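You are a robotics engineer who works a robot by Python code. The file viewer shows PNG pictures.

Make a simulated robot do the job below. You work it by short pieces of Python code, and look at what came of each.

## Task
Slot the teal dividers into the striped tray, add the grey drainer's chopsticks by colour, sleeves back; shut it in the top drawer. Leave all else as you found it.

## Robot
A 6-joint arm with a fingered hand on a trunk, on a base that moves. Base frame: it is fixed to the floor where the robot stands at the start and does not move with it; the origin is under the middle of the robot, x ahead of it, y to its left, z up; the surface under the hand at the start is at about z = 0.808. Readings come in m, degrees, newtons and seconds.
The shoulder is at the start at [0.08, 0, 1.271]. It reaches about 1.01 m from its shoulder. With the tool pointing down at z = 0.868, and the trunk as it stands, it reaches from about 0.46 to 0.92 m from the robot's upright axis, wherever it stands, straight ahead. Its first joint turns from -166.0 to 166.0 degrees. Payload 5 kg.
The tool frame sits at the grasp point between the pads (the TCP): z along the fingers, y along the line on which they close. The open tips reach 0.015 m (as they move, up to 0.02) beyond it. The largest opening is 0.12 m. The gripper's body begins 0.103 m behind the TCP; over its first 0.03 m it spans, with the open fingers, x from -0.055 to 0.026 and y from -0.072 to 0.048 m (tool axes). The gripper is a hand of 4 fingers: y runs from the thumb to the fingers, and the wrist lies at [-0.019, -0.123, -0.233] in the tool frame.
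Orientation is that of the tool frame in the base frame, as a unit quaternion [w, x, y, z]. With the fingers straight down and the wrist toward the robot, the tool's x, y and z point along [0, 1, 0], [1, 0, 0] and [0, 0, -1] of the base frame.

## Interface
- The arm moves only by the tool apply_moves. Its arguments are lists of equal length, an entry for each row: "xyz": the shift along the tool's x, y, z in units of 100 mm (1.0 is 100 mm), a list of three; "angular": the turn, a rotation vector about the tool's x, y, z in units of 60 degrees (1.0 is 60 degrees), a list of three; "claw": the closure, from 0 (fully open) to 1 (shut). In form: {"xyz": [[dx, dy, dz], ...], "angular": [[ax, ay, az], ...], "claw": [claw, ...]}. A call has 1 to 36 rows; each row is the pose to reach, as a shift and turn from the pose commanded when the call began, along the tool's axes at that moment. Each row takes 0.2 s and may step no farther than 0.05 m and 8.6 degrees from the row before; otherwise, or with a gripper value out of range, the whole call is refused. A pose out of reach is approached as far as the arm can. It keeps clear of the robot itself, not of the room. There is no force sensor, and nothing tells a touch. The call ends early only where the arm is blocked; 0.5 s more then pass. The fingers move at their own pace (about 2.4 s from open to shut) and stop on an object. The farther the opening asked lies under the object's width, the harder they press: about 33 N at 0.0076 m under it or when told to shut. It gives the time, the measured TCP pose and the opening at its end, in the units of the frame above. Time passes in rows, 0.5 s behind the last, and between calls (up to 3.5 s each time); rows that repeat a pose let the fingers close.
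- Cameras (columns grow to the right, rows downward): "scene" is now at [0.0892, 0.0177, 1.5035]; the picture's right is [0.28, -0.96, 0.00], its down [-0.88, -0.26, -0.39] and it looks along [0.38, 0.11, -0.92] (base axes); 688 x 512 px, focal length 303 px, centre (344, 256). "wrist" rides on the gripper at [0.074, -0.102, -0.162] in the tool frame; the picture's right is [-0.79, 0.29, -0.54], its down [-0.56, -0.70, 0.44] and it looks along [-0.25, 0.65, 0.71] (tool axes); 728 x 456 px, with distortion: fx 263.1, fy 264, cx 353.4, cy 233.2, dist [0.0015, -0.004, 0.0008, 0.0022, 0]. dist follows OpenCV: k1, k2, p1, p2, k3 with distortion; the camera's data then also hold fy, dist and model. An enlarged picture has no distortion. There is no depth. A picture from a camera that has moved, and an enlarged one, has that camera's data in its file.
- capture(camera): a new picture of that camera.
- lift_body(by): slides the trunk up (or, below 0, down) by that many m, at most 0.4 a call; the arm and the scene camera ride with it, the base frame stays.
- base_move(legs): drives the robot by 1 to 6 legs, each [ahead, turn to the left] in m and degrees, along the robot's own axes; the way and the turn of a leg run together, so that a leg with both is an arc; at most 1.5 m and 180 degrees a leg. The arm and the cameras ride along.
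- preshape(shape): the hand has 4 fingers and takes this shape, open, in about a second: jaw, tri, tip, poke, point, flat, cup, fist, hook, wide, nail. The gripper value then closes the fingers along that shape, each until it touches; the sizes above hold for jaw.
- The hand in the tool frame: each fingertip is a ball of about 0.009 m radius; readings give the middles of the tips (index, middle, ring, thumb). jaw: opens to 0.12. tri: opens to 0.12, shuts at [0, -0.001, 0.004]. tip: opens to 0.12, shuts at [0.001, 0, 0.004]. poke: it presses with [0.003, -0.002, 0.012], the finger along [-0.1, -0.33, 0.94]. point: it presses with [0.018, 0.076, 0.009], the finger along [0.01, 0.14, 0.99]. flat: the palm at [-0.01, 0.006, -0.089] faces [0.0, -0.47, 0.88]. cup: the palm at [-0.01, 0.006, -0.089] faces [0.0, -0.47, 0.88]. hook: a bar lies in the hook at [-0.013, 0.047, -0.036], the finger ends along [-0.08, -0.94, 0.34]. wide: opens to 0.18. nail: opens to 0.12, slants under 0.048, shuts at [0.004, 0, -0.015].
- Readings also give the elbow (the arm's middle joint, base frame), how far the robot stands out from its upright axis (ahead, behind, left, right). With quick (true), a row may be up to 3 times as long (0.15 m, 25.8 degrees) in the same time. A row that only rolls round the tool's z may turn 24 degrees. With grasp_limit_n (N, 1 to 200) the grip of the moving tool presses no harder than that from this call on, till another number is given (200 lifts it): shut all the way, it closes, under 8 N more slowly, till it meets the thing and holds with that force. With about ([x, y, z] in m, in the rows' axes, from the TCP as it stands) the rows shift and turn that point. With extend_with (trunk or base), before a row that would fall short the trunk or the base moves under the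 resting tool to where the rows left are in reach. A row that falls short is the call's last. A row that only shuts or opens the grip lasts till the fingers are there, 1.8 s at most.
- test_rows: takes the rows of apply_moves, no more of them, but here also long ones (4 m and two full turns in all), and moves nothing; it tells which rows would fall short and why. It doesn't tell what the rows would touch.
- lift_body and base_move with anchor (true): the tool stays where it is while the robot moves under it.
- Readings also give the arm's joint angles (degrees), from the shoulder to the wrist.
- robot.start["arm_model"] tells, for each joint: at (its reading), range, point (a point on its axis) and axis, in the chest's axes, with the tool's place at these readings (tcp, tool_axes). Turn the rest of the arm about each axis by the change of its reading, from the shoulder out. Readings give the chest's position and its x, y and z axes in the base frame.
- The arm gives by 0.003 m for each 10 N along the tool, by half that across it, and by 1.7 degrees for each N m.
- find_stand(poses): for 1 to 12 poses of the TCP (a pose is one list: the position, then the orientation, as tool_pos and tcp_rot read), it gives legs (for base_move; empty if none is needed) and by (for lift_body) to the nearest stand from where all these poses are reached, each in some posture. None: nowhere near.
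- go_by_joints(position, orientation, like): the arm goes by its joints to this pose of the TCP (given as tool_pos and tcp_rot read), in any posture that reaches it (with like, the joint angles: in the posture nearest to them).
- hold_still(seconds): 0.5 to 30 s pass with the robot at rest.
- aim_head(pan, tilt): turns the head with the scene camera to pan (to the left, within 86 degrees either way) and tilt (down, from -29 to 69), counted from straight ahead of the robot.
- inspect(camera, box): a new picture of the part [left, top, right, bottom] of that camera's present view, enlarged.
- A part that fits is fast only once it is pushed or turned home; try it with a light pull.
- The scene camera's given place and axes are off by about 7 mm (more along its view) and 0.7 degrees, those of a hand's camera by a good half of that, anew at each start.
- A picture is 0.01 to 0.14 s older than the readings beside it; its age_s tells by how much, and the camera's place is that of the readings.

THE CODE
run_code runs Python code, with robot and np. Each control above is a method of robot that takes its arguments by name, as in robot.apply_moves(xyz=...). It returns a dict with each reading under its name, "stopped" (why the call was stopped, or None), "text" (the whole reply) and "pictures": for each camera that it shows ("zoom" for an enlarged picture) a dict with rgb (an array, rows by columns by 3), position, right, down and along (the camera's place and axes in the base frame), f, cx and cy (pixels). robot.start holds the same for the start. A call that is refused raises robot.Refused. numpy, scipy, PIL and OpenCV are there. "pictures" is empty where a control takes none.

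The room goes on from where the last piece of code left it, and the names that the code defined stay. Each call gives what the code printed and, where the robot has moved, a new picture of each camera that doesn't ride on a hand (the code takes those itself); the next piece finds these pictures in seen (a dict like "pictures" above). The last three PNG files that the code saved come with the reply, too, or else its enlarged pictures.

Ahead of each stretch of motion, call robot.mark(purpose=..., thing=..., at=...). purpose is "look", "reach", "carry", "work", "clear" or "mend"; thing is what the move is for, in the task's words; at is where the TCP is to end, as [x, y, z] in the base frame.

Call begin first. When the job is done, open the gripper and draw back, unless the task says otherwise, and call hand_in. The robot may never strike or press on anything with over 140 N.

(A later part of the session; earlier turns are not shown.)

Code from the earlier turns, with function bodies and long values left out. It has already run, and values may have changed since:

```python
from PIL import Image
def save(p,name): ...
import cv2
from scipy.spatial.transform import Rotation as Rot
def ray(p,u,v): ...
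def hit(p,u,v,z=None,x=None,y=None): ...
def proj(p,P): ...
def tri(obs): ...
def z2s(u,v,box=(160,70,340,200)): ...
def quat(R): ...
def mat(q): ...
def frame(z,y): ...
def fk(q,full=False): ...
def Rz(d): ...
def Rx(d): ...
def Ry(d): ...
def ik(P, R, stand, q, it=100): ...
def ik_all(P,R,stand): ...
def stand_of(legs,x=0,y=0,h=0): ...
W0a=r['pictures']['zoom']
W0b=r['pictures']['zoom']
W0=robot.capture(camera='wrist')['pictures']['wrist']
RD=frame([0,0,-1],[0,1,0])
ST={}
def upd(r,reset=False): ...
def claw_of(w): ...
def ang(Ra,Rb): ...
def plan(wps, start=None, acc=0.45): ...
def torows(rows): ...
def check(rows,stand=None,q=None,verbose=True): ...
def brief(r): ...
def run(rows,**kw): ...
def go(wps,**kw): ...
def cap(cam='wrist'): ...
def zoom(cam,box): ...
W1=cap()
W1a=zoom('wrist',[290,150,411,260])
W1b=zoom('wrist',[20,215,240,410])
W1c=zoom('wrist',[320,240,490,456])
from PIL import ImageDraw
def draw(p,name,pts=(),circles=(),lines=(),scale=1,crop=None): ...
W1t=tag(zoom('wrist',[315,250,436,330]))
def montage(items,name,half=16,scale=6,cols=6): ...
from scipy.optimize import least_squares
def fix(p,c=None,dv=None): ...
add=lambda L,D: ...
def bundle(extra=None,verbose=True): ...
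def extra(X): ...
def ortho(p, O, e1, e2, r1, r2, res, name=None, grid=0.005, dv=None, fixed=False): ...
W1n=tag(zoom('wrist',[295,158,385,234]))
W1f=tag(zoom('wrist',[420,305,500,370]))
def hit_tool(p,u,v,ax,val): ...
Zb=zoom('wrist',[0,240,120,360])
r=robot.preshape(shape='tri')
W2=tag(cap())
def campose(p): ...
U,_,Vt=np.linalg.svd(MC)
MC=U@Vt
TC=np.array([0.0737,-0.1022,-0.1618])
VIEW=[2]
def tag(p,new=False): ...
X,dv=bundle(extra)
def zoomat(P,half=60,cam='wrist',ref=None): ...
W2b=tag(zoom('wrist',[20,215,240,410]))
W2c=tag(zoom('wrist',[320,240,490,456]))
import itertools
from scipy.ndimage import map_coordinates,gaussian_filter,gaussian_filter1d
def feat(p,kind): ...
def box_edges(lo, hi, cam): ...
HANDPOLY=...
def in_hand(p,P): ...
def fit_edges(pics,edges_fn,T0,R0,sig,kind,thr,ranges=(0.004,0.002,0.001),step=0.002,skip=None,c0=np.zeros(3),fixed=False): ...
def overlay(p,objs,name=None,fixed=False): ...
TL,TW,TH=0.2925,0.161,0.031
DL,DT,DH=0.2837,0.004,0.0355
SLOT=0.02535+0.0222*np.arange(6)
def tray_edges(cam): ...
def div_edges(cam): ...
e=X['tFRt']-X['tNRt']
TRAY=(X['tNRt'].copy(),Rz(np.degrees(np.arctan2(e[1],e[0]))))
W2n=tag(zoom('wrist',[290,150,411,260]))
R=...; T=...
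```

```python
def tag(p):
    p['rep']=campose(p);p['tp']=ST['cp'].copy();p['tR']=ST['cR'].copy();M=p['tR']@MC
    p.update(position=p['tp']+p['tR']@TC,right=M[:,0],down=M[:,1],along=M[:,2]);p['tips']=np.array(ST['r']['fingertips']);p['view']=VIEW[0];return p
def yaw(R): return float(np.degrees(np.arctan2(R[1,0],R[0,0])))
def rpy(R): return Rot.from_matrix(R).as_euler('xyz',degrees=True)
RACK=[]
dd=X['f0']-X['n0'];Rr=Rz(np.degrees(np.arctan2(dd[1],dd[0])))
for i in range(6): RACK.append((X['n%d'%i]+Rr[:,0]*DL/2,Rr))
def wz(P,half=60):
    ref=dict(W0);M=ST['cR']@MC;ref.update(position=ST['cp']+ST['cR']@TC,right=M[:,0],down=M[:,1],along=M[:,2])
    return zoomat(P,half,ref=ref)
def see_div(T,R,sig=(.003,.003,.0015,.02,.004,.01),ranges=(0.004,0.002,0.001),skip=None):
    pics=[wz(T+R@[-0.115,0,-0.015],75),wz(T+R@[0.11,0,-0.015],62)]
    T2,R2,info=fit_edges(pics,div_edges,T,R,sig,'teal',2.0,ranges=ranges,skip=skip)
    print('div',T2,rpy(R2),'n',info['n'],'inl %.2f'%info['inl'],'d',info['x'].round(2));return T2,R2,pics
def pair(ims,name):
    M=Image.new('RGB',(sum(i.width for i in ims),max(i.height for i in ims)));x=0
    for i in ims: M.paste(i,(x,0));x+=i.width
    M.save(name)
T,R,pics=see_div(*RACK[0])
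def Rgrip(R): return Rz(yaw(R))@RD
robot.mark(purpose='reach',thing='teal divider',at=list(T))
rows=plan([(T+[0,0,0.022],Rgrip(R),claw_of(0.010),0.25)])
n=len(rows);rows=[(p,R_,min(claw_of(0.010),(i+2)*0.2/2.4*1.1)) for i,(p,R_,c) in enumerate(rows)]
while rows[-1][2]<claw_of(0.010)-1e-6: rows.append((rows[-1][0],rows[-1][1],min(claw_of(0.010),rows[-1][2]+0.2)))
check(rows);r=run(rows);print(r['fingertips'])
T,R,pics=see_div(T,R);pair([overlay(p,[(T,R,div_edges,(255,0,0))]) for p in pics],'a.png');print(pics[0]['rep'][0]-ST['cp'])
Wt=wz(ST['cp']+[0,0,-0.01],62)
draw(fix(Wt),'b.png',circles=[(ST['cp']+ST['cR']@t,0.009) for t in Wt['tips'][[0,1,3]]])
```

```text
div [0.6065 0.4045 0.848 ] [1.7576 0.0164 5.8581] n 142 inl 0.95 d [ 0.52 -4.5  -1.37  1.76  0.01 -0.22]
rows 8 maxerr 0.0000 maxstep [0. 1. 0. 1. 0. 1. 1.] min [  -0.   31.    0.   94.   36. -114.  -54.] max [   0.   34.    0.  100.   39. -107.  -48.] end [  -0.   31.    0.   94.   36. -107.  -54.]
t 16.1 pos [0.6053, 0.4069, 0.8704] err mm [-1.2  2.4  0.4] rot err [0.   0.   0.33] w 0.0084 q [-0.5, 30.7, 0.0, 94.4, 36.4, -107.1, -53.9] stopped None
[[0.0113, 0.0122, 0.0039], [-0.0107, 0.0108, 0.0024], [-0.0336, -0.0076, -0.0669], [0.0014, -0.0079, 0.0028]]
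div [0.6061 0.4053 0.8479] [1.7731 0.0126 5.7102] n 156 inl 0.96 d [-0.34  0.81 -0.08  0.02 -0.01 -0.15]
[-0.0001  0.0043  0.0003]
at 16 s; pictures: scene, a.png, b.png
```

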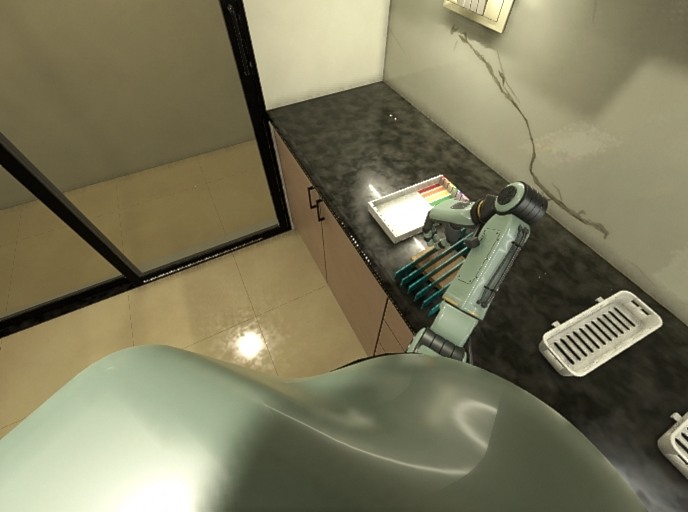

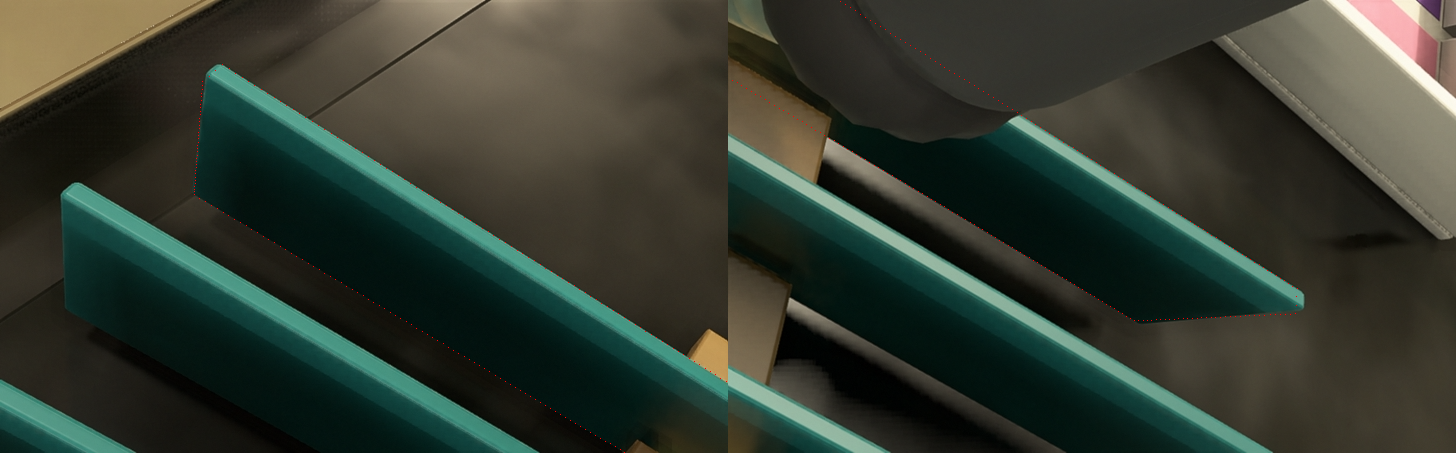

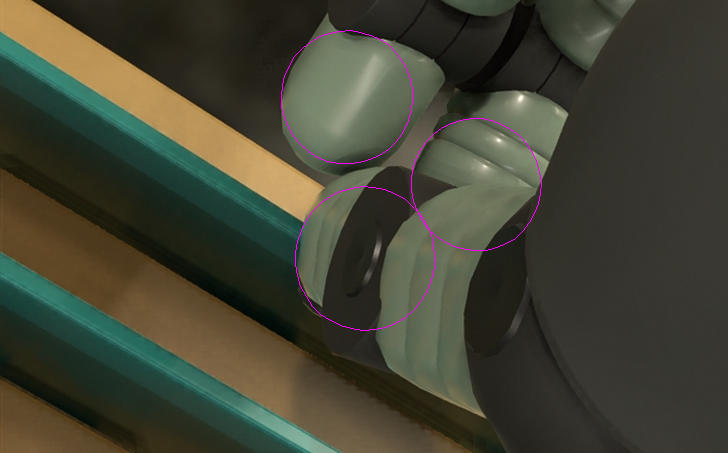

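```python
r=robot.hold_still(seconds=0.5);upd(r);print(r['gripper_width'],r['fingertips']);brief(r)
Wt=wz(ST['cp']+[0,0,-0.01],62)
draw(fix(Wt),'b.png',circles=[(ST['cp']+ST['cR']@t,0.009) for t in Wt['tips'][[0,1,3]]])
Sc=cap('scene');Sz=zoomat(ST['cp'],50,'scene',Sc);draw(Sz,'a.png',circles=[(ST['cp']+ST['cR']@t,0.009) for t in Wt['tips'][[0,1,3]]])
```

```text
0.0093 [[0.0106, 0.0139, 0.0056], [-0.0122, 0.0142, 0.0059], [-0.0324, -0.0077, -0.0648], [0.0002, -0.0149, 0.004]]
t 16.6 pos [0.6054, 0.4069, 0.8704] err mm [-1.1  2.4  0.4] rot err [0.   0.   0.33] w 0.0093 q [-0.5, 30.7, 0.0, 94.4, 36.4, -107.1, -53.9] stopped None
at 17 s; pictures: scene, b.png, a.png
```

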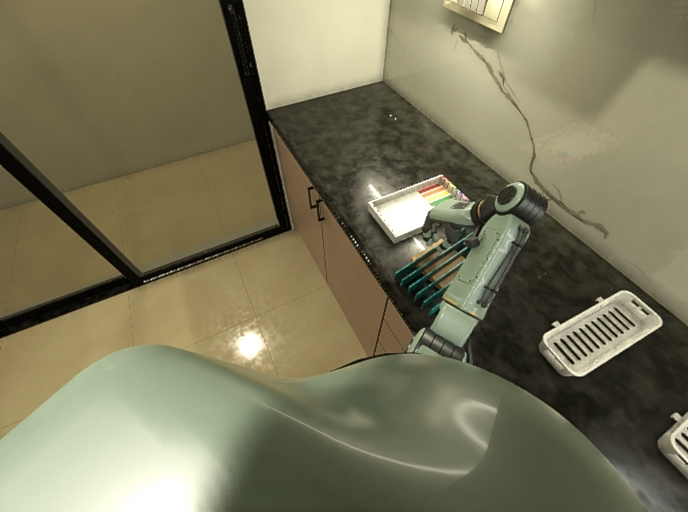

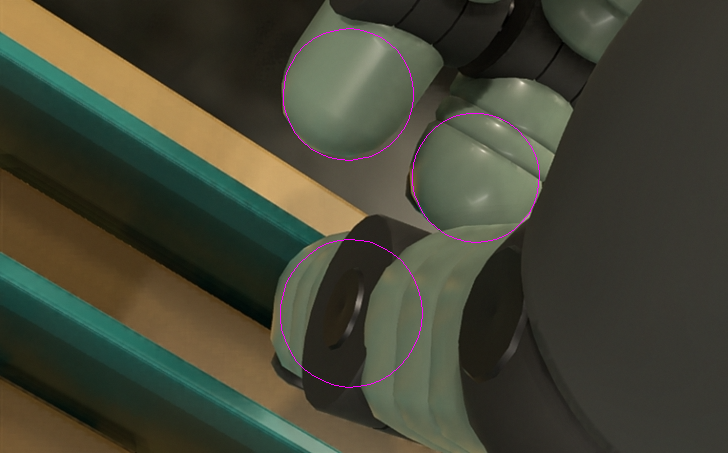

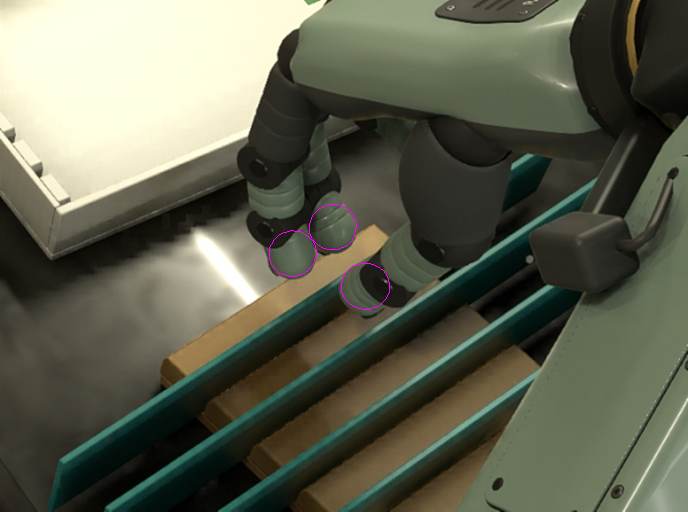

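```python
TSIG=[.003,.003,.001,.003,.003,.01]
def see_tray(T,R,pics=None,ranges=(0.004,0.002,0.001)):
    pics=pics or [wz(T+R@[0.02,0.07,-0.01],90),wz(T+R@[TL-0.02,0.03,-0.01],75)]
    T2,R2,info=fit_edges(pics,tray_edges,T,R,TSIG,'bright',6,c0=np.array([TL/2,TW/2,0]),ranges=ranges)
    print('tray',T2,rpy(R2),'n',info['n'],'inl %.2f'%info['inl'],'d',info['x'].round(2));return T2,R2,pics
Tt,Rt_,pics=see_tray(np.array([0.5419,0.4961,0.8387]),Rz(-2.45));TRAY=(Tt,Rt_)
OFF=T-RACK[0][0];print('OFF',OFF)
Rg=Rgrip(R);G=T.copy();yv=Rg[:,1]
robot.mark(purpose='reach',thing='teal divider',at=list(G))
rows=plan([(G+yv*0.0015+[0,0,0.008],Rg,None,0.3),(G+yv*0.0015,Rg,None,0.12)])
rows+=[(G+yv*0.0007,Rg,1.0),(G,Rg,1.0),(G,Rg,1.0),(G,Rg,1.0)]
r=run(rows,grasp_limit_n=15);print(r['fingertips'])
T1,R1,pics=see_div(T,R);pair([overlay(p,[(T1,R1,div_edges,(255,0,0))]) for p in pics],'a.png')
Wt=wz(ST['cp']+[0,0,-0.01],62)
draw(fix(Wt),'b.png',circles=[(ST['cp']+ST['cR']@t,0.009) for t in Wt['tips'][[0,1,3]]])
```

```text
tray [0.542  0.4974 0.8381] [ 0.131  -0.0105 -2.805 ] n 206 inl 0.98 d [ 0.58  0.38 -0.44  0.13 -0.01 -0.35]
OFF [ 0.0006 -0.0037 -0.0014]
t 18.9 pos [0.6041, 0.4095, 0.8489] err mm [-2.   4.2  1. ] rot err [0.11 0.01 0.13] w 0.0009 q [-0.8, 29.1, 0.0, 93.0, 35.7, -104.3, -55.2] stopped None
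[[0.0114, 0.008, 0.0037], [-0.0117, 0.0079, 0.0042], [-0.0333, -0.0072, -0.0728], [-0.0005, -0.0091, 0.0033]]
div [0.6061 0.4051 0.8486] [0.2556 0.0148 5.4101] n 159 inl 0.96 d [-0.01 -0.2   0.68 -1.52 -0.   -0.3 ]
at 19 s; pictures: scene, a.png, b.png
```

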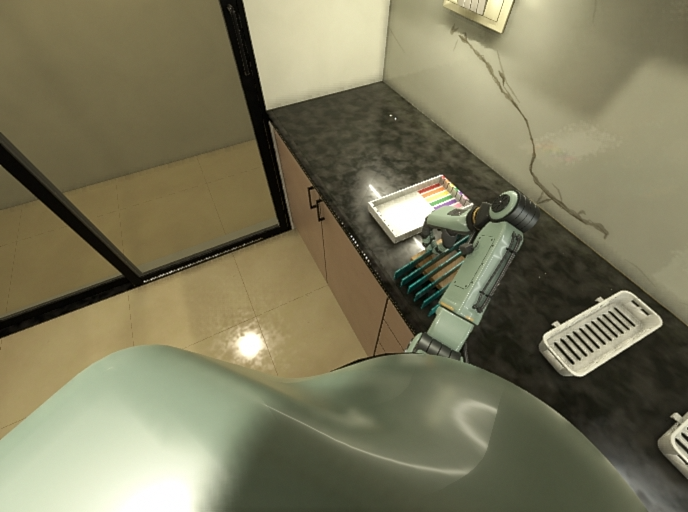

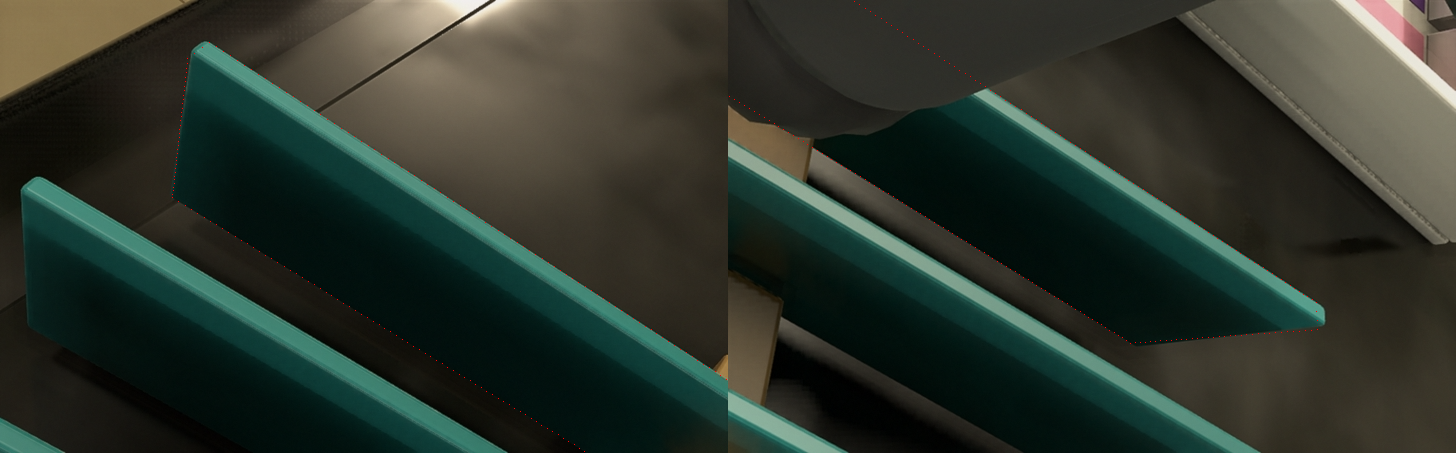

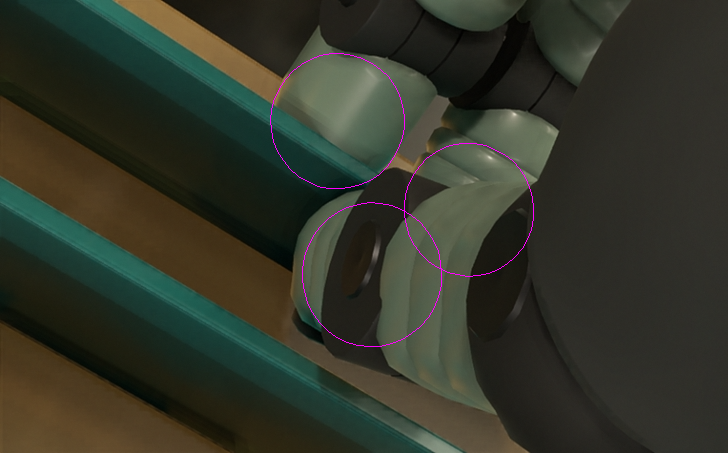

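```python
def in_tool(T,R): return ST['cR'].T@(T-ST['cp']),ST['cR'].T@R
def from_tool(h): return ST['cp']+ST['cR']@h[0],ST['cR']@h[1]
def tcp_for(h,T,R):
    Rt=R@h[1].T;return T-Rt@h[0],Rt
def slot_pose(k,gap):
    # divider pose with its lower edge 'gap' above the rim
    T,R=TRAY;return T+R@[TL/2,SLOT[k],gap+DH],R
def report(T,R,k):
    Tt,Rt=TRAY
    for nm,s in (('near',-1),('far',1)):
        b=Rt.T@(T+R@[s*DL/2,0,-DH]-Tt);t=Rt.T@(T+R@[s*DL/2,0,0]-Tt)
        print(nm,'bottom: along %.2f lateral %.2f above rim %.2f | top lateral %.2f above rim %.2f'%((b[0]-TL/2-s*DL/2)*1000,(b[1]-SLOT[k])*1000,b[2]*1000,(t[1]-SLOT[k])*1000,t[2]*1000))
HELD=in_tool(T1,R1);k=5
TRAY=(TRAY[0],Rz(yaw(TRAY[1])))
P,Rp=tcp_for(HELD,*slot_pose(k,0.005))
robot.mark(purpose='carry',thing='teal divider',at=list(P))
c=ST['cp'].copy();zt=P[2]+0.008
rows=plan([(c+[0,0,0.02],None,None,0.3),([c[0]+0.003,c[1]+0.012,zt],None,None,0.6),([P[0]-0.005,P[1]-0.02,zt],Rp,None,1),(P,Rp,None,0.4)])
check(rows);r=run(rows);print(r['fingertips'])
T1,R1,pics=see_div(*from_tool(HELD),sig=(.003,.003,.002,.05,.01,.01))
Tt,Rt_,pics2=see_tray(*TRAY,pics=pics+[wz(TRAY[0]+TRAY[1]@[0.02,0.04,-0.01],90),wz(TRAY[0]+TRAY[1]@[TL-0.03,0.05,-0.01],90)]);TRAY=(Tt,Rt_)
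report(T1,R1,k)
pair([overlay(p,[(T1,R1,div_edges,(255,0,0)),(Tt,Rt_,tray_edges,(0,0,255))]) for p in pics],'a.png')
save(cap(),'b.png')
```

```text
rows 10 maxerr 0.0000 maxstep [ 2.  6.  0. 11.  2.  7.  1.] min [ -14.   29.    0.   34.   28. -107.  -55.] max [ -0.  62.   0.  94.  36. -72. -48.] end [-14.  62.   0.  34.  28. -72. -52.]
t 21.4 pos [0.694, 0.6305, 0.8777] err mm [-0.8  3.9 -0.2] rot err [0.15 0.23 0.33] w 0.0009 q [-14.1, 62.3, 0.0, 33.5, 28.4, -71.8, -51.7] stopped None
[[0.0114, 0.008, 0.0037], [-0.0117, 0.0079, 0.0042], [-0.0335, -0.0052, -0.0776], [0.0001, -0.0084, 0.0032]]
div [0.695  0.6265 0.8787] [-0.7768  0.4675 -3.7415] n 162 inl 0.95 d [ 0.24  0.08  0.16 -0.77  0.47 -0.93]
tray [0.5408 0.4979 0.8389] [-0.0423 -0.0231 -2.8137] n 87 inl 1.00 d [-1.22  0.4   0.86 -0.04 -0.02 -0.01]
near bottom: along 1.18 lateral 1.49 above rim 5.57 | top lateral 1.94 above rim 41.06
far bottom: along 1.14 lateral -3.10 above rim 3.13 | top lateral -2.65 above rim 38.63
at 21 s; pictures: scene, a.png, b.png
```

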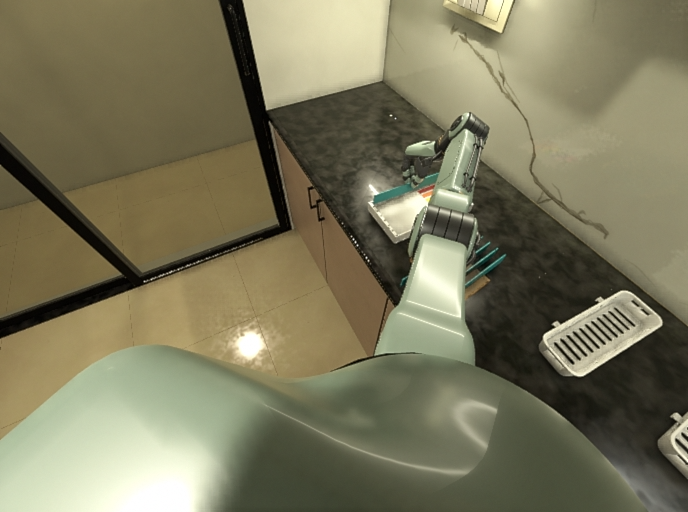

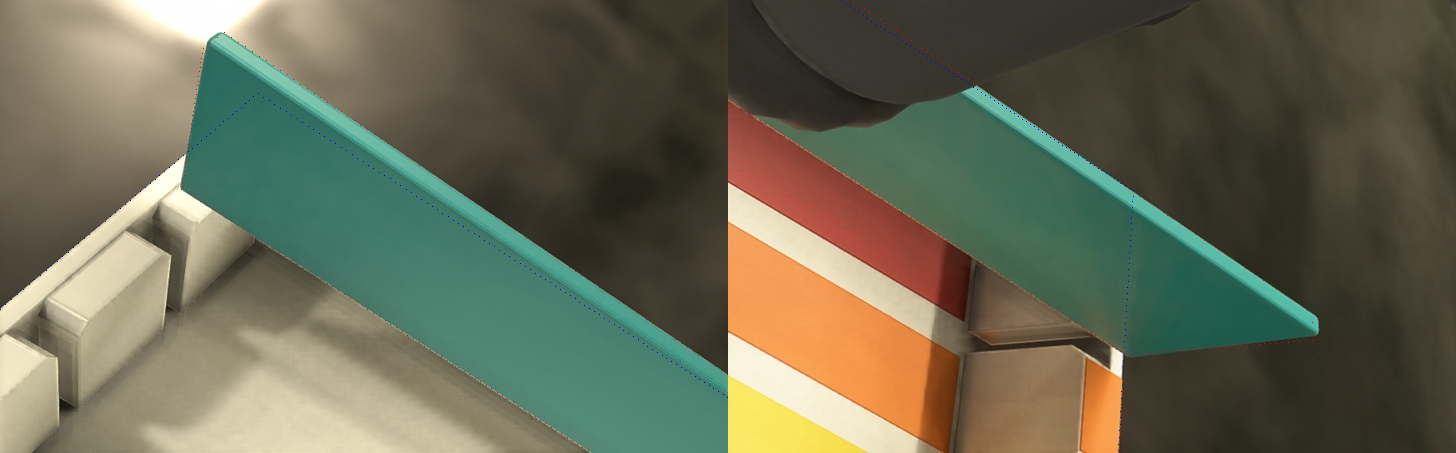

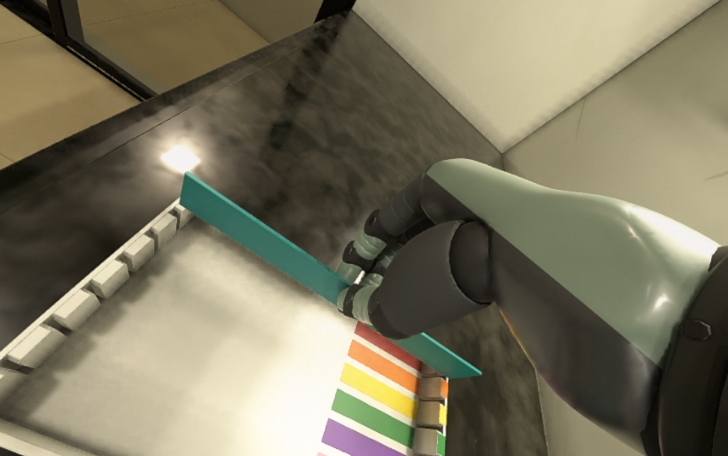

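```python
Tt,Rt_=TRAY
Pn=wz(Tt+Rt_@[0.006,0.105,0],80);Pf=wz(Tt+Rt_@[TL-0.006,0.115,0],62)
I1=ortho(Pn,Tt,Rt_[:,1],Rt_[:,0],(0.06,0.16),(-0.004,0.016),0.0001)
I2=ortho(Pf,Tt,Rt_[:,1],Rt_[:,0],(0.06,0.16),(TL-0.016,TL+0.004),0.0001)
I3=ortho(Pf,Tt+[0,0,-0.028],Rt_[:,1],Rt_[:,0],(0.06,0.16),(TL-0.04,TL),0.0001)
M=Image.new('RGB',(1000,830));M.paste(I1,(0,0));M.paste(I2,(0,210));M.paste(I3,(0,420));M.save('a.png')
pair([Image.fromarray(Pn['rgb']),Image.fromarray(Pf['rgb'])],'b.png')
```

```text
at 21 s; pictures: a.png, b.png
```

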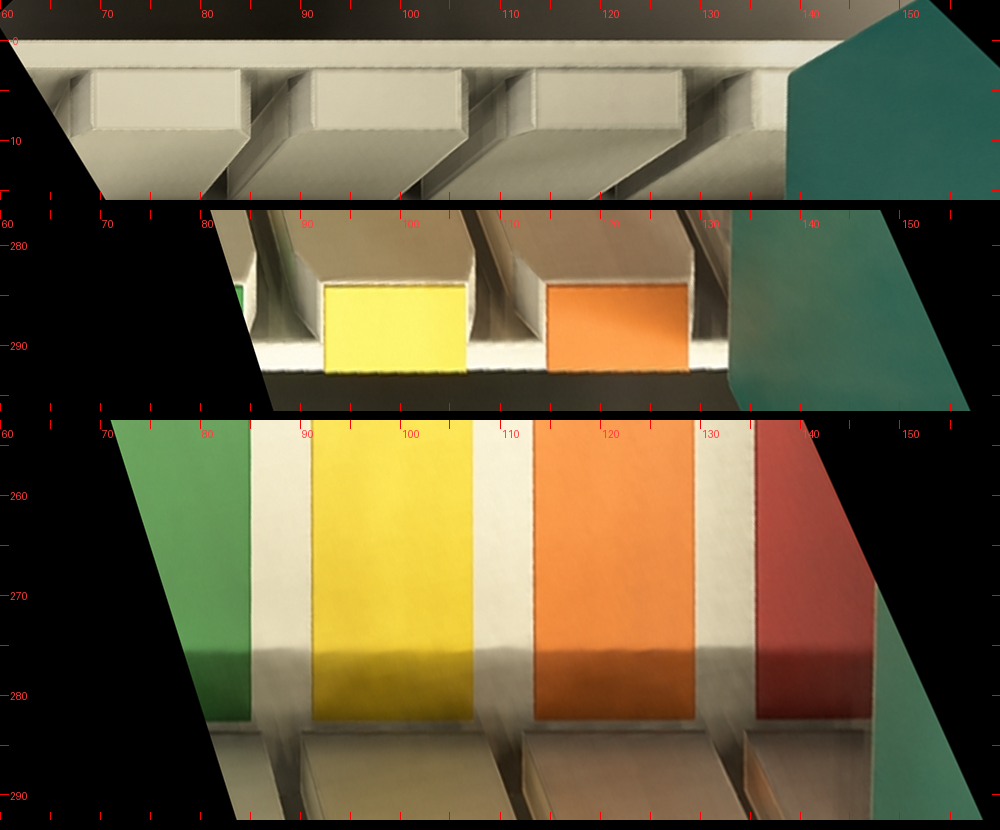

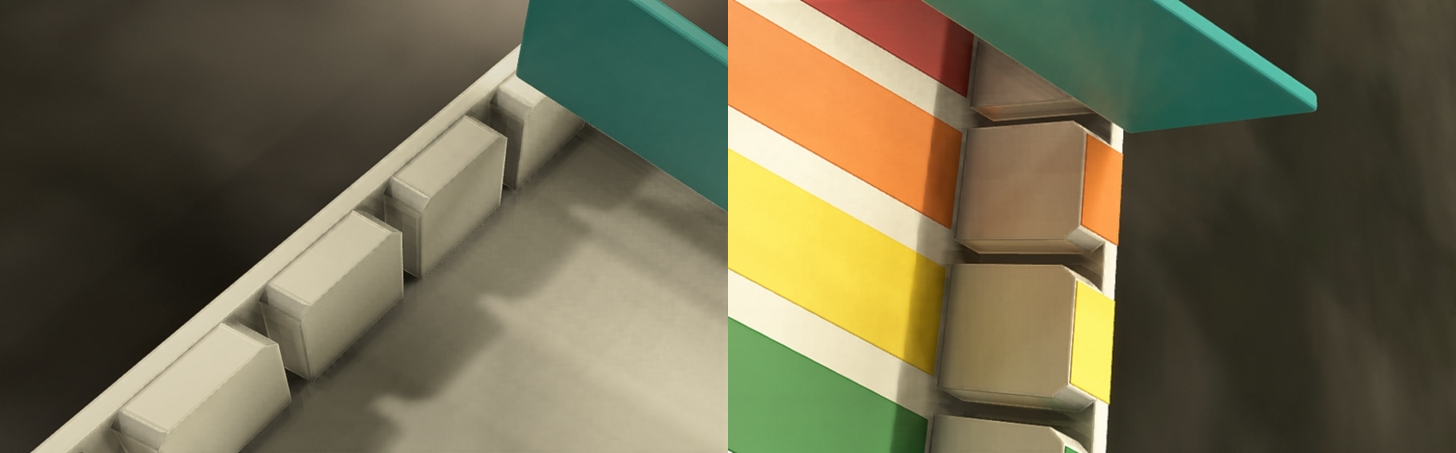

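```python
def feat(p,kind):
    key='_'+kind
    if key not in p:
        a=p['rgb'].astype(np.float32)
        f={'teal':lambda:(a[...,1]+a[...,2])/2-a[...,0],'bright':lambda:a.mean(2),'sat':lambda:-a.min(2)}[kind]()
        p[key]=gaussian_filter(f,0.7)
    return p[key]
LANE=SLOT[0]-0.0111+0.0222*np.arange(7)
KFREE=[5]
def tray_edges2(cam):
    E=[e for e in box_edges([0,0,-TH],[TL,TW,0],cam) if not(e[0][1]>0.1 and e[1][1]>0.1)]
    v=lambda *a:np.array(a,float)
    for j in range(KFREE[0]+1):
        if cam[1]<SLOT[j]:
            E.append((v(0.009,SLOT[j]-0.002,-0.024),v(0.009,SLOT[j]-0.002,-0.004),v(0,-1,0)))
        for s in (-1,1):
            E.append((v(TL-0.06,LANE[j]+s*0.0081,-0.028),v(TL-0.02,LANE[j]+s*0.0081,-0.028),v(0,-s,0),'sat'))
            E.append((v(TL-0.0035,LANE[j]+s*0.00715,0.0002),v(TL,LANE[j]+s*0.00715,0.0002),v(0,-s,0),'sat'))
    return E
def see_tray2(T,R,k,ranges=(0.004,0.002,0.001,0.0007)):
    KFREE[0]=k;yy=max(0.012,SLOT[k]-0.028)
    pics=[wz(T+R@[0.008,yy,-0.005],85),wz(T+R@[TL-0.012,yy+0.005,-0.005],62)]
    T2,R2,info=fit_edges(pics,tray_edges2,T,R,[.004,.004,.002,.004,.004,.01],'bright',3,c0=np.array([TL/2,TW/2,0]),ranges=ranges,step=0.001,skip=lambda Po,F,T,R:Po[:,1]>SLOT[k]+0.001)
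    print('tray',T2,rpy(R2),'n',info['n'],'inl %.2f med %.3f'%(info['inl'],info['med']),'d',info['x'].round(2));return T2,R2,pics
Tt,Rt_,pics2=see_tray2(Tt-Rt_[:,1]*0.004,Rt_,5);TRAY=(Tt,Rt_)
report(T1,R1,5)
def ends(pics2,T1,R1,k,name):
    Tt,Rt_=TRAY;ims=[];y0=SLOT[k]-0.05
    for p,rg,s in ((pics2[0],(-0.004,0.016),-1),(pics2[1],(TL-0.016,TL+0.004),1)):
        I=ortho(p,Tt,Rt_[:,1],Rt_[:,0],(y0,y0+0.065),rg,0.0001);d=ImageDraw.Draw(I)
        pts=[Rt_.T@(T1+R1@[s*a,b,-DH]-Tt) for a,b in ((DL/2-0.02,-DT/2),(DL/2,-DT/2),(DL/2,DT/2),(DL/2-0.02,DT/2))]
        d.line([((q[1]-y0)/1e-4,(q[0]-rg[0])/1e-4) for q in pts],fill=(255,0,0))
        for j in range(6):
            for o in (-0.0037,0.0037): u=(SLOT[j]+o-y0)/1e-4;d.line([u,85,u,115],fill=(0,0,255))
        ims.append(I)
    pair(ims,name)
ends(pics2,T1,R1,5,'a.png')
pair([overlay(p,[(Tt,Rt_,tray_edges2,(0,0,255))]) for p in pics2],'b.png')
```

```text
tray [0.5406 0.4937 0.8388] [-0.1639 -0.1303 -2.7502] n 403 inl 1.00 med 0.020 d [-0.13 -0.01 -0.02 -0.12 -0.11  0.06]
near bottom: along 1.39 lateral 5.64 above rim 5.97 | top lateral 6.02 above rim 41.47
far bottom: along 1.33 lateral 0.74 above rim 3.00 | top lateral 1.12 above rim 38.50
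at 21 s; pictures: a.png, b.png
```

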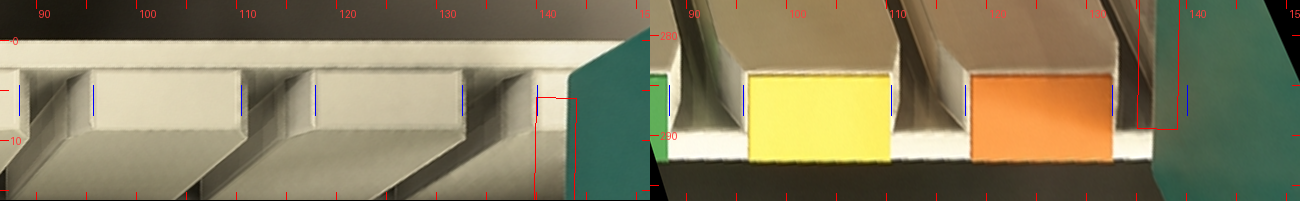

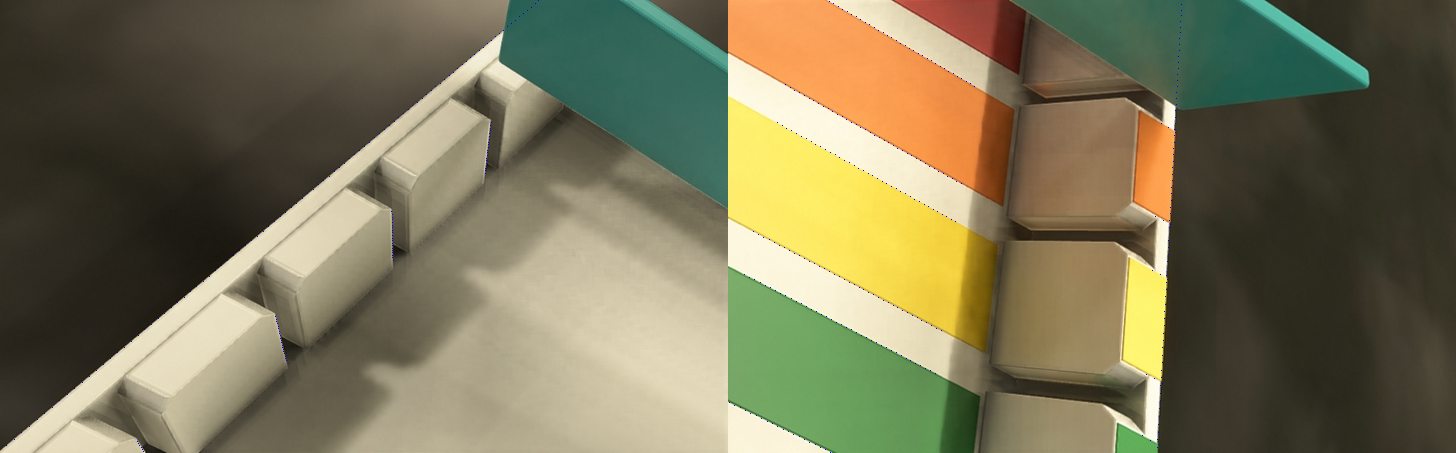

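```python
def look(k,name='a.png',sig=(.003,.003,.002,.05,.01,.01),guess=None,skip=None):
    global HELD,TRAY,T1,R1
    T1,R1,pics=see_div(*(guess or from_tool(HELD)),sig=sig,skip=skip)
    Tt,Rt_,pics2=see_tray2(*TRAY,k);TRAY=(Tt,Rt_);HELD=in_tool(T1,R1);report(T1,R1,k)
    if name: pair([overlay(p,[(T1,R1,div_edges,(255,0,0)),(Tt,Rt_,tray_edges2,(0,0,255))]) for p in pics2],name)
    return pics,pics2
HELD=in_tool(T1,R1)
P,Rp=tcp_for(HELD,*slot_pose(5,0.0015))
robot.mark(purpose='carry',thing='teal divider',at=list(P))
go([(P,Rp,None,0.1)])
pics,pics2=look(5)
```

```text
t 22.0 pos [0.6913, 0.6256, 0.8756] err mm [-1.6  2.5  0.7] rot err [ 0.23 -0.18  0.14] w 0.0009 q [-13.9, 60.0, 0.0, 37.5, 28.7, -72.8, -52.3] stopped None
div [0.693  0.6231 0.8756] [-0.2598 -0.1718 -2.775 ] n 158 inl 0.97 d [-0.11  0.12 -0.12 -0.1  -0.04 -0.02]
tray [0.5407 0.4939 0.8397] [-0.214  -0.1258 -2.681 ] n 403 inl 1.00 med 0.015 d [-0.03  0.37  0.8  -0.05  0.    0.07]
near bottom: along 0.01 lateral -0.07 above rim 0.51 | top lateral -0.05 above rim 36.01
far bottom: along 0.01 lateral -0.54 above rim 0.74 | top lateral -0.51 above rim 36.24
at 22 s; pictures: scene, a.png
```

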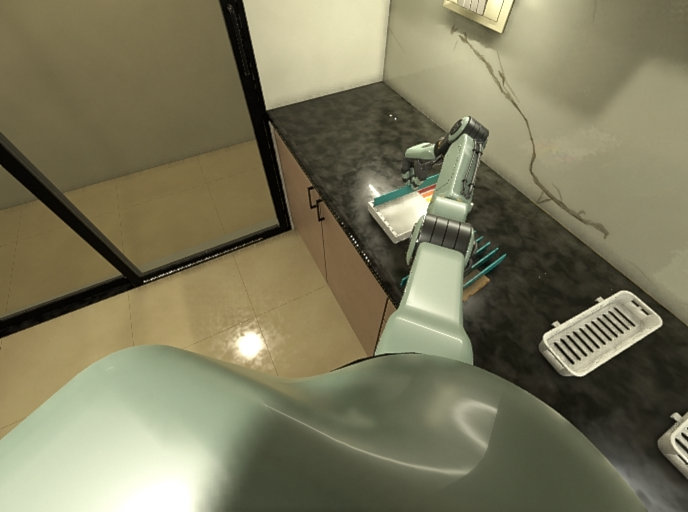

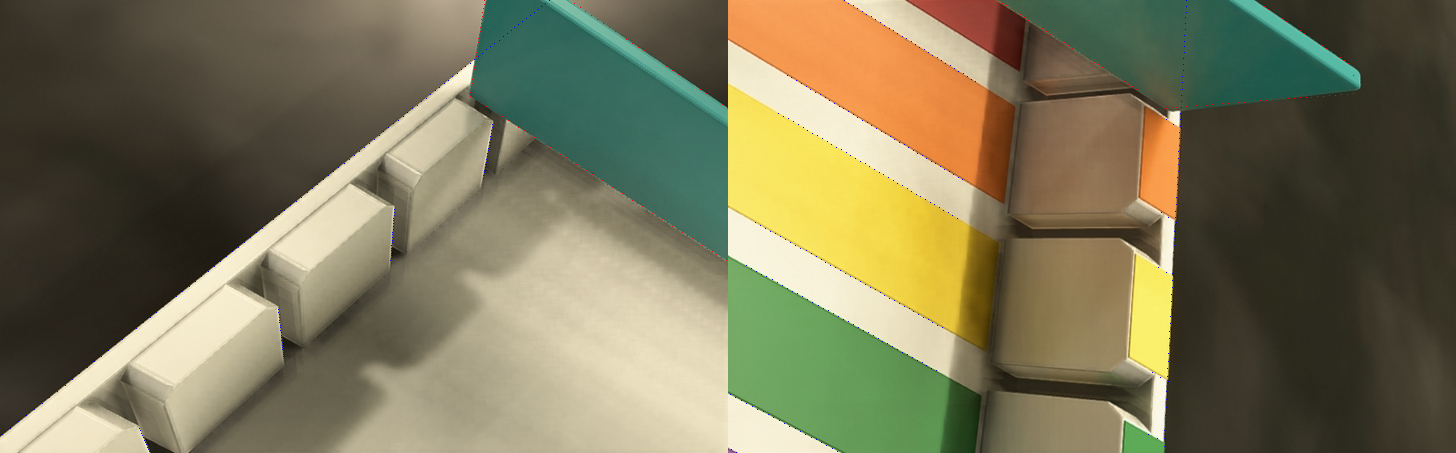

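```python
P,Rp=tcp_for(HELD,*slot_pose(5,-0.020))
robot.mark(purpose='work',thing='teal divider',at=list(P))
Pm,_=tcp_for(HELD,*slot_pose(5,-0.004))
r=go([(Pm,Rp,None,0.05),(P,Rp,None,0.1)]);print(r['fingertips'])
inslot=lambda Po,F,T,R:(np.abs(Po[:,0])>DL/2-0.012)&(Po[:,2]<-0.008)
h0=HELD
pics,pics2=look(5,skip=inslot);print('slip',(HELD[0]-h0[0])*1000)
```

```text
t 23.5 pos [0.6914, 0.6278, 0.8556] err mm [-1.6  4.5  1.3] rot err [ 0.19 -0.11  0.05] w 0.0009 q [-13.8, 60.2, 0.0, 33.7, 29.3, -69.8, -54.2] stopped None
[[0.0105, 0.0089, 0.0038], [-0.0117, 0.0079, 0.0042], [-0.0335, -0.0052, -0.0776], [0.0001, -0.0084, 0.0032]]
div [0.6934 0.6234 0.8546] [ 1.1905 -0.4834 -2.4532] n 122 inl 0.98 d [ 0.32  0.14 -0.43  1.41 -0.36  0.23]
tray [0.5408 0.4939 0.8394] [-0.2494 -0.1456 -2.6352] n 383 inl 1.00 med 0.018 d [ 0.03  0.16 -0.32 -0.04 -0.02  0.05]
near bottom: along 0.55 lateral 0.42 above rim -20.90 | top lateral -0.48 above rim 14.59
far bottom: along 0.55 lateral 1.31 above rim -19.22 | top lateral 0.42 above rim 16.26
slip [-0.3181  0.1274  0.4298]
at 24 s; pictures: scene, a.png
```

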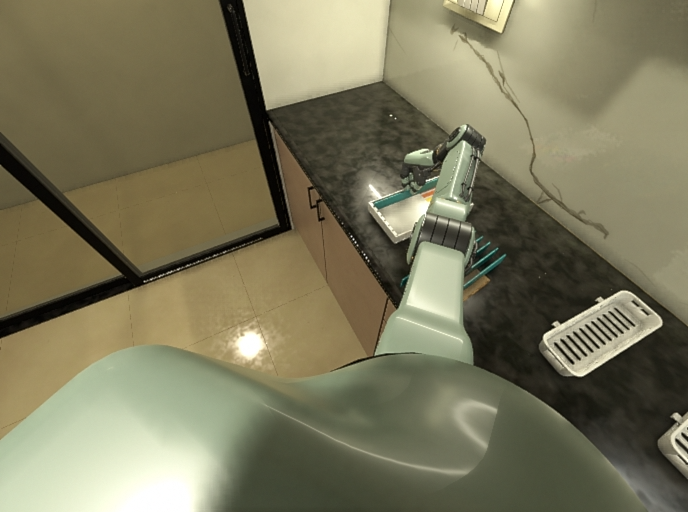

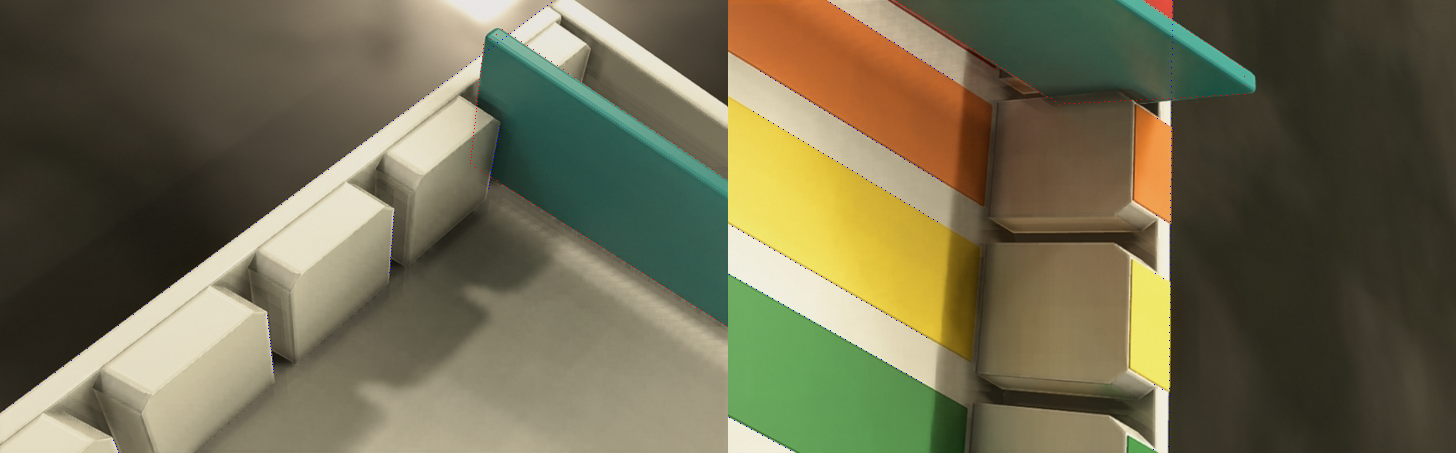

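```python
P=ST['cp']+[0,0,-0.0105]
robot.mark(purpose='work',thing='teal divider',at=list(P))
r=go([(P,None,None,0.07)]);print(r['fingertips'])
h0=HELD
pics,pics2=look(5,skip=inslot);print('slip',(HELD[0]-h0[0])*1000)
```

```text
t 24.5 pos [0.6908, 0.6266, 0.8457] err mm [-2.2  3.3  1.9] rot err [ 0.3  -0.11  0.05] w 0.0009 q [-13.8, 60.3, 0.0, 32.0, 29.7, -68.3, -55.1] stopped None
[[0.0115, 0.0081, 0.004], [-0.0117, 0.0079, 0.0042], [-0.0335, -0.0052, -0.0776], [-0.0002, -0.0086, 0.0032]]
div [0.6926 0.6231 0.8445] [ 0.6019 -0.7264 -3.0598] n 120 inl 0.84 d [-0.77 -0.36  0.44 -0.6  -0.25 -0.6 ]
tray [0.5409 0.4938 0.8376] [-0.3167 -0.1386 -2.6371] n 369 inl 1.00 med 0.018 d [ 0.2  -0.13 -1.88 -0.07  0.01 -0.  ]
near bottom: along -0.28 lateral 1.38 above rim -29.65 | top lateral 0.82 above rim 5.84
far bottom: along -0.30 lateral -0.73 above rim -26.75 | top lateral -1.29 above rim 8.74
slip [ 0.7802 -0.3496 -0.4313]
at 25 s; pictures: scene, a.png
```

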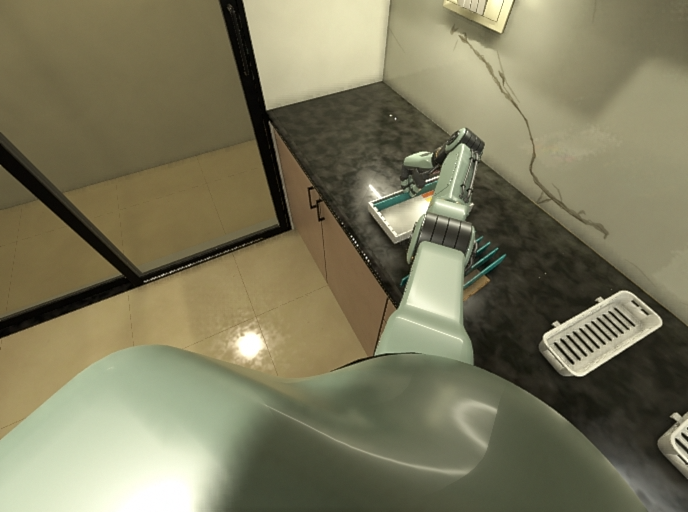

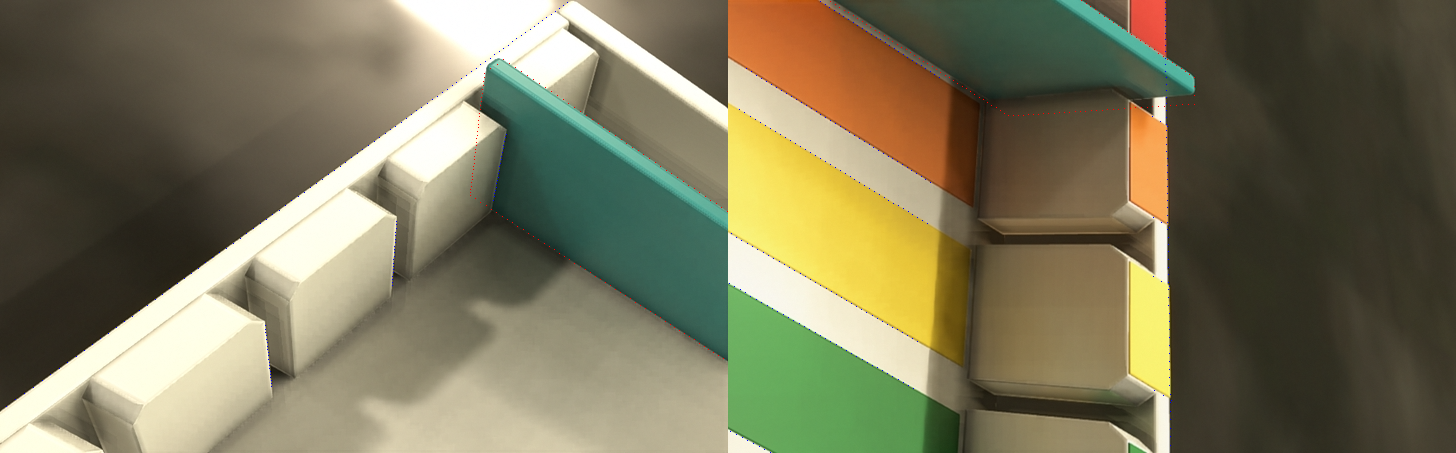

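```python
def seated(k,gap=-0.028,name=None,ranges=(0.003,0.0015,0.0008),tray=True):
    global TRAY
    if tray: Tt,Rt_,_=see_tray2(*TRAY,k);TRAY=(Tt,Rt_)
    T,R=slot_pose(k,gap)
    pics=[wz(T+R@[-0.115,0,-0.015],75),wz(T+R@[0.11,0,-0.015],62)]
    sk=lambda Po,F,T,R:(np.abs(Po[:,0])>DL/2-0.02)&(Po[:,2]<-0.005)
    T2,R2,info=fit_edges(pics,div_edges,T,R,(.002,.0001,.004,.003,.02,.0005),'teal',2.0,ranges=ranges,skip=sk,step=0.001)
    print('n',info['n'],'inl %.2f'%info['inl']);report(T2,R2,k)
    if name: pair([overlay(p,[(T2,R2,div_edges,(255,0,0))]) for p in pics],name)
    return T2,R2
T1,R1=seated(5,name='a.png')
```

```text
tray [0.5409 0.4938 0.8376] [-0.344  -0.1559 -2.6439] n 373 inl 1.00 med 0.016 d [-0.03  0.02 -0.03 -0.03 -0.02 -0.01]
n 221 inl 0.65
near bottom: along -0.79 lateral 0.13 above rim -28.41 | top lateral 0.05 above rim 7.09
far bottom: along -0.79 lateral 0.11 above rim -28.61 | top lateral 0.02 above rim 6.89
at 25 s; pictures: a.png
```

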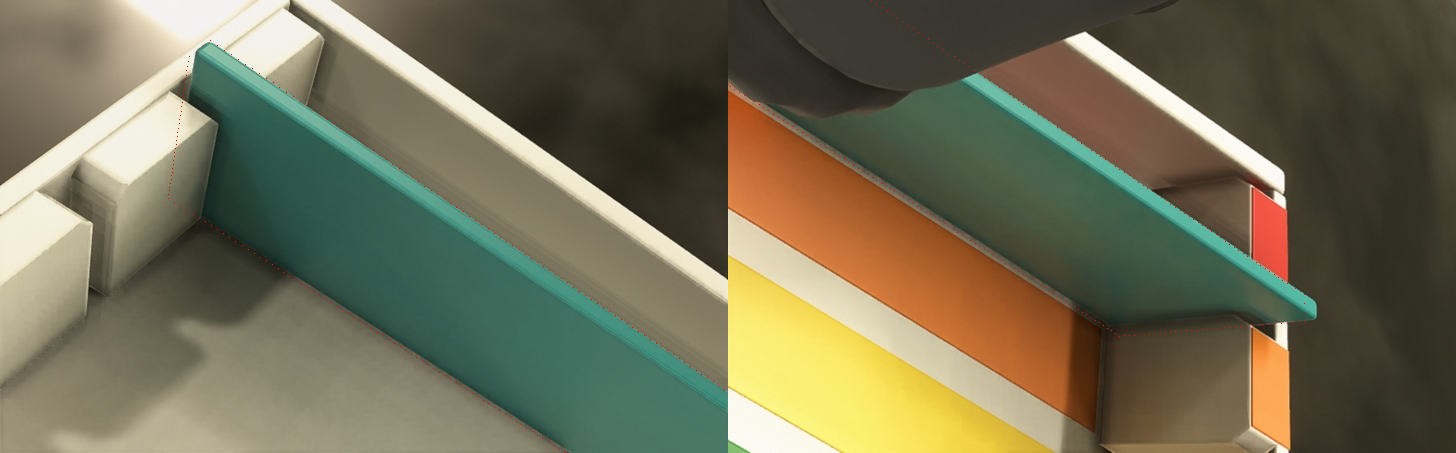

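```python
c=ST['cp'].copy();HOME=c+[0,0,0.0019]
robot.mark(purpose='work',thing='teal divider',at=list(HOME+[0,0,0.003]))
R_=ST['cR']
rows=[(c+[0,0,dz],R_,1.0) for dz in (-0.0015,-0.003,-0.003,-0.001,0.0015,0.0035,0.005)]
r=run(rows);print(r['fingertips'])
T1,R1=seated(5,gap=-0.027,name='a.png',ranges=(0.004,0.002,0.0008));print(in_tool(T1,R1)[0])
```

```text
t 26.3 pos [0.6907, 0.6262, 0.8508] err mm [-2.3  2.9  2. ] rot err [ 0.19 -0.22  0.05] w 0.0012 q [-13.8, 59.9, 0.0, 33.6, 29.4, -69.3, -54.4] stopped None
[[0.0115, 0.0081, 0.004], [-0.0117, 0.0079, 0.0042], [-0.0335, -0.0052, -0.0776], [-0.0002, -0.0086, 0.0032]]
tray [0.541  0.4942 0.8384] [-0.3401 -0.1415 -2.6669] n 384 inl 1.00 med 0.022 d [ 0.13  0.34  0.76  0.    0.01 -0.02]
n 194 inl 0.74
near bottom: along -0.26 lateral 0.17 above rim -25.36 | top lateral 0.03 above rim 10.14
far bottom: along -0.26 lateral 0.15 above rim -24.42 | top lateral 0.01 above rim 11.07
[-0.0001  0.0004  0.0003]
at 26 s; pictures: scene, a.png
```

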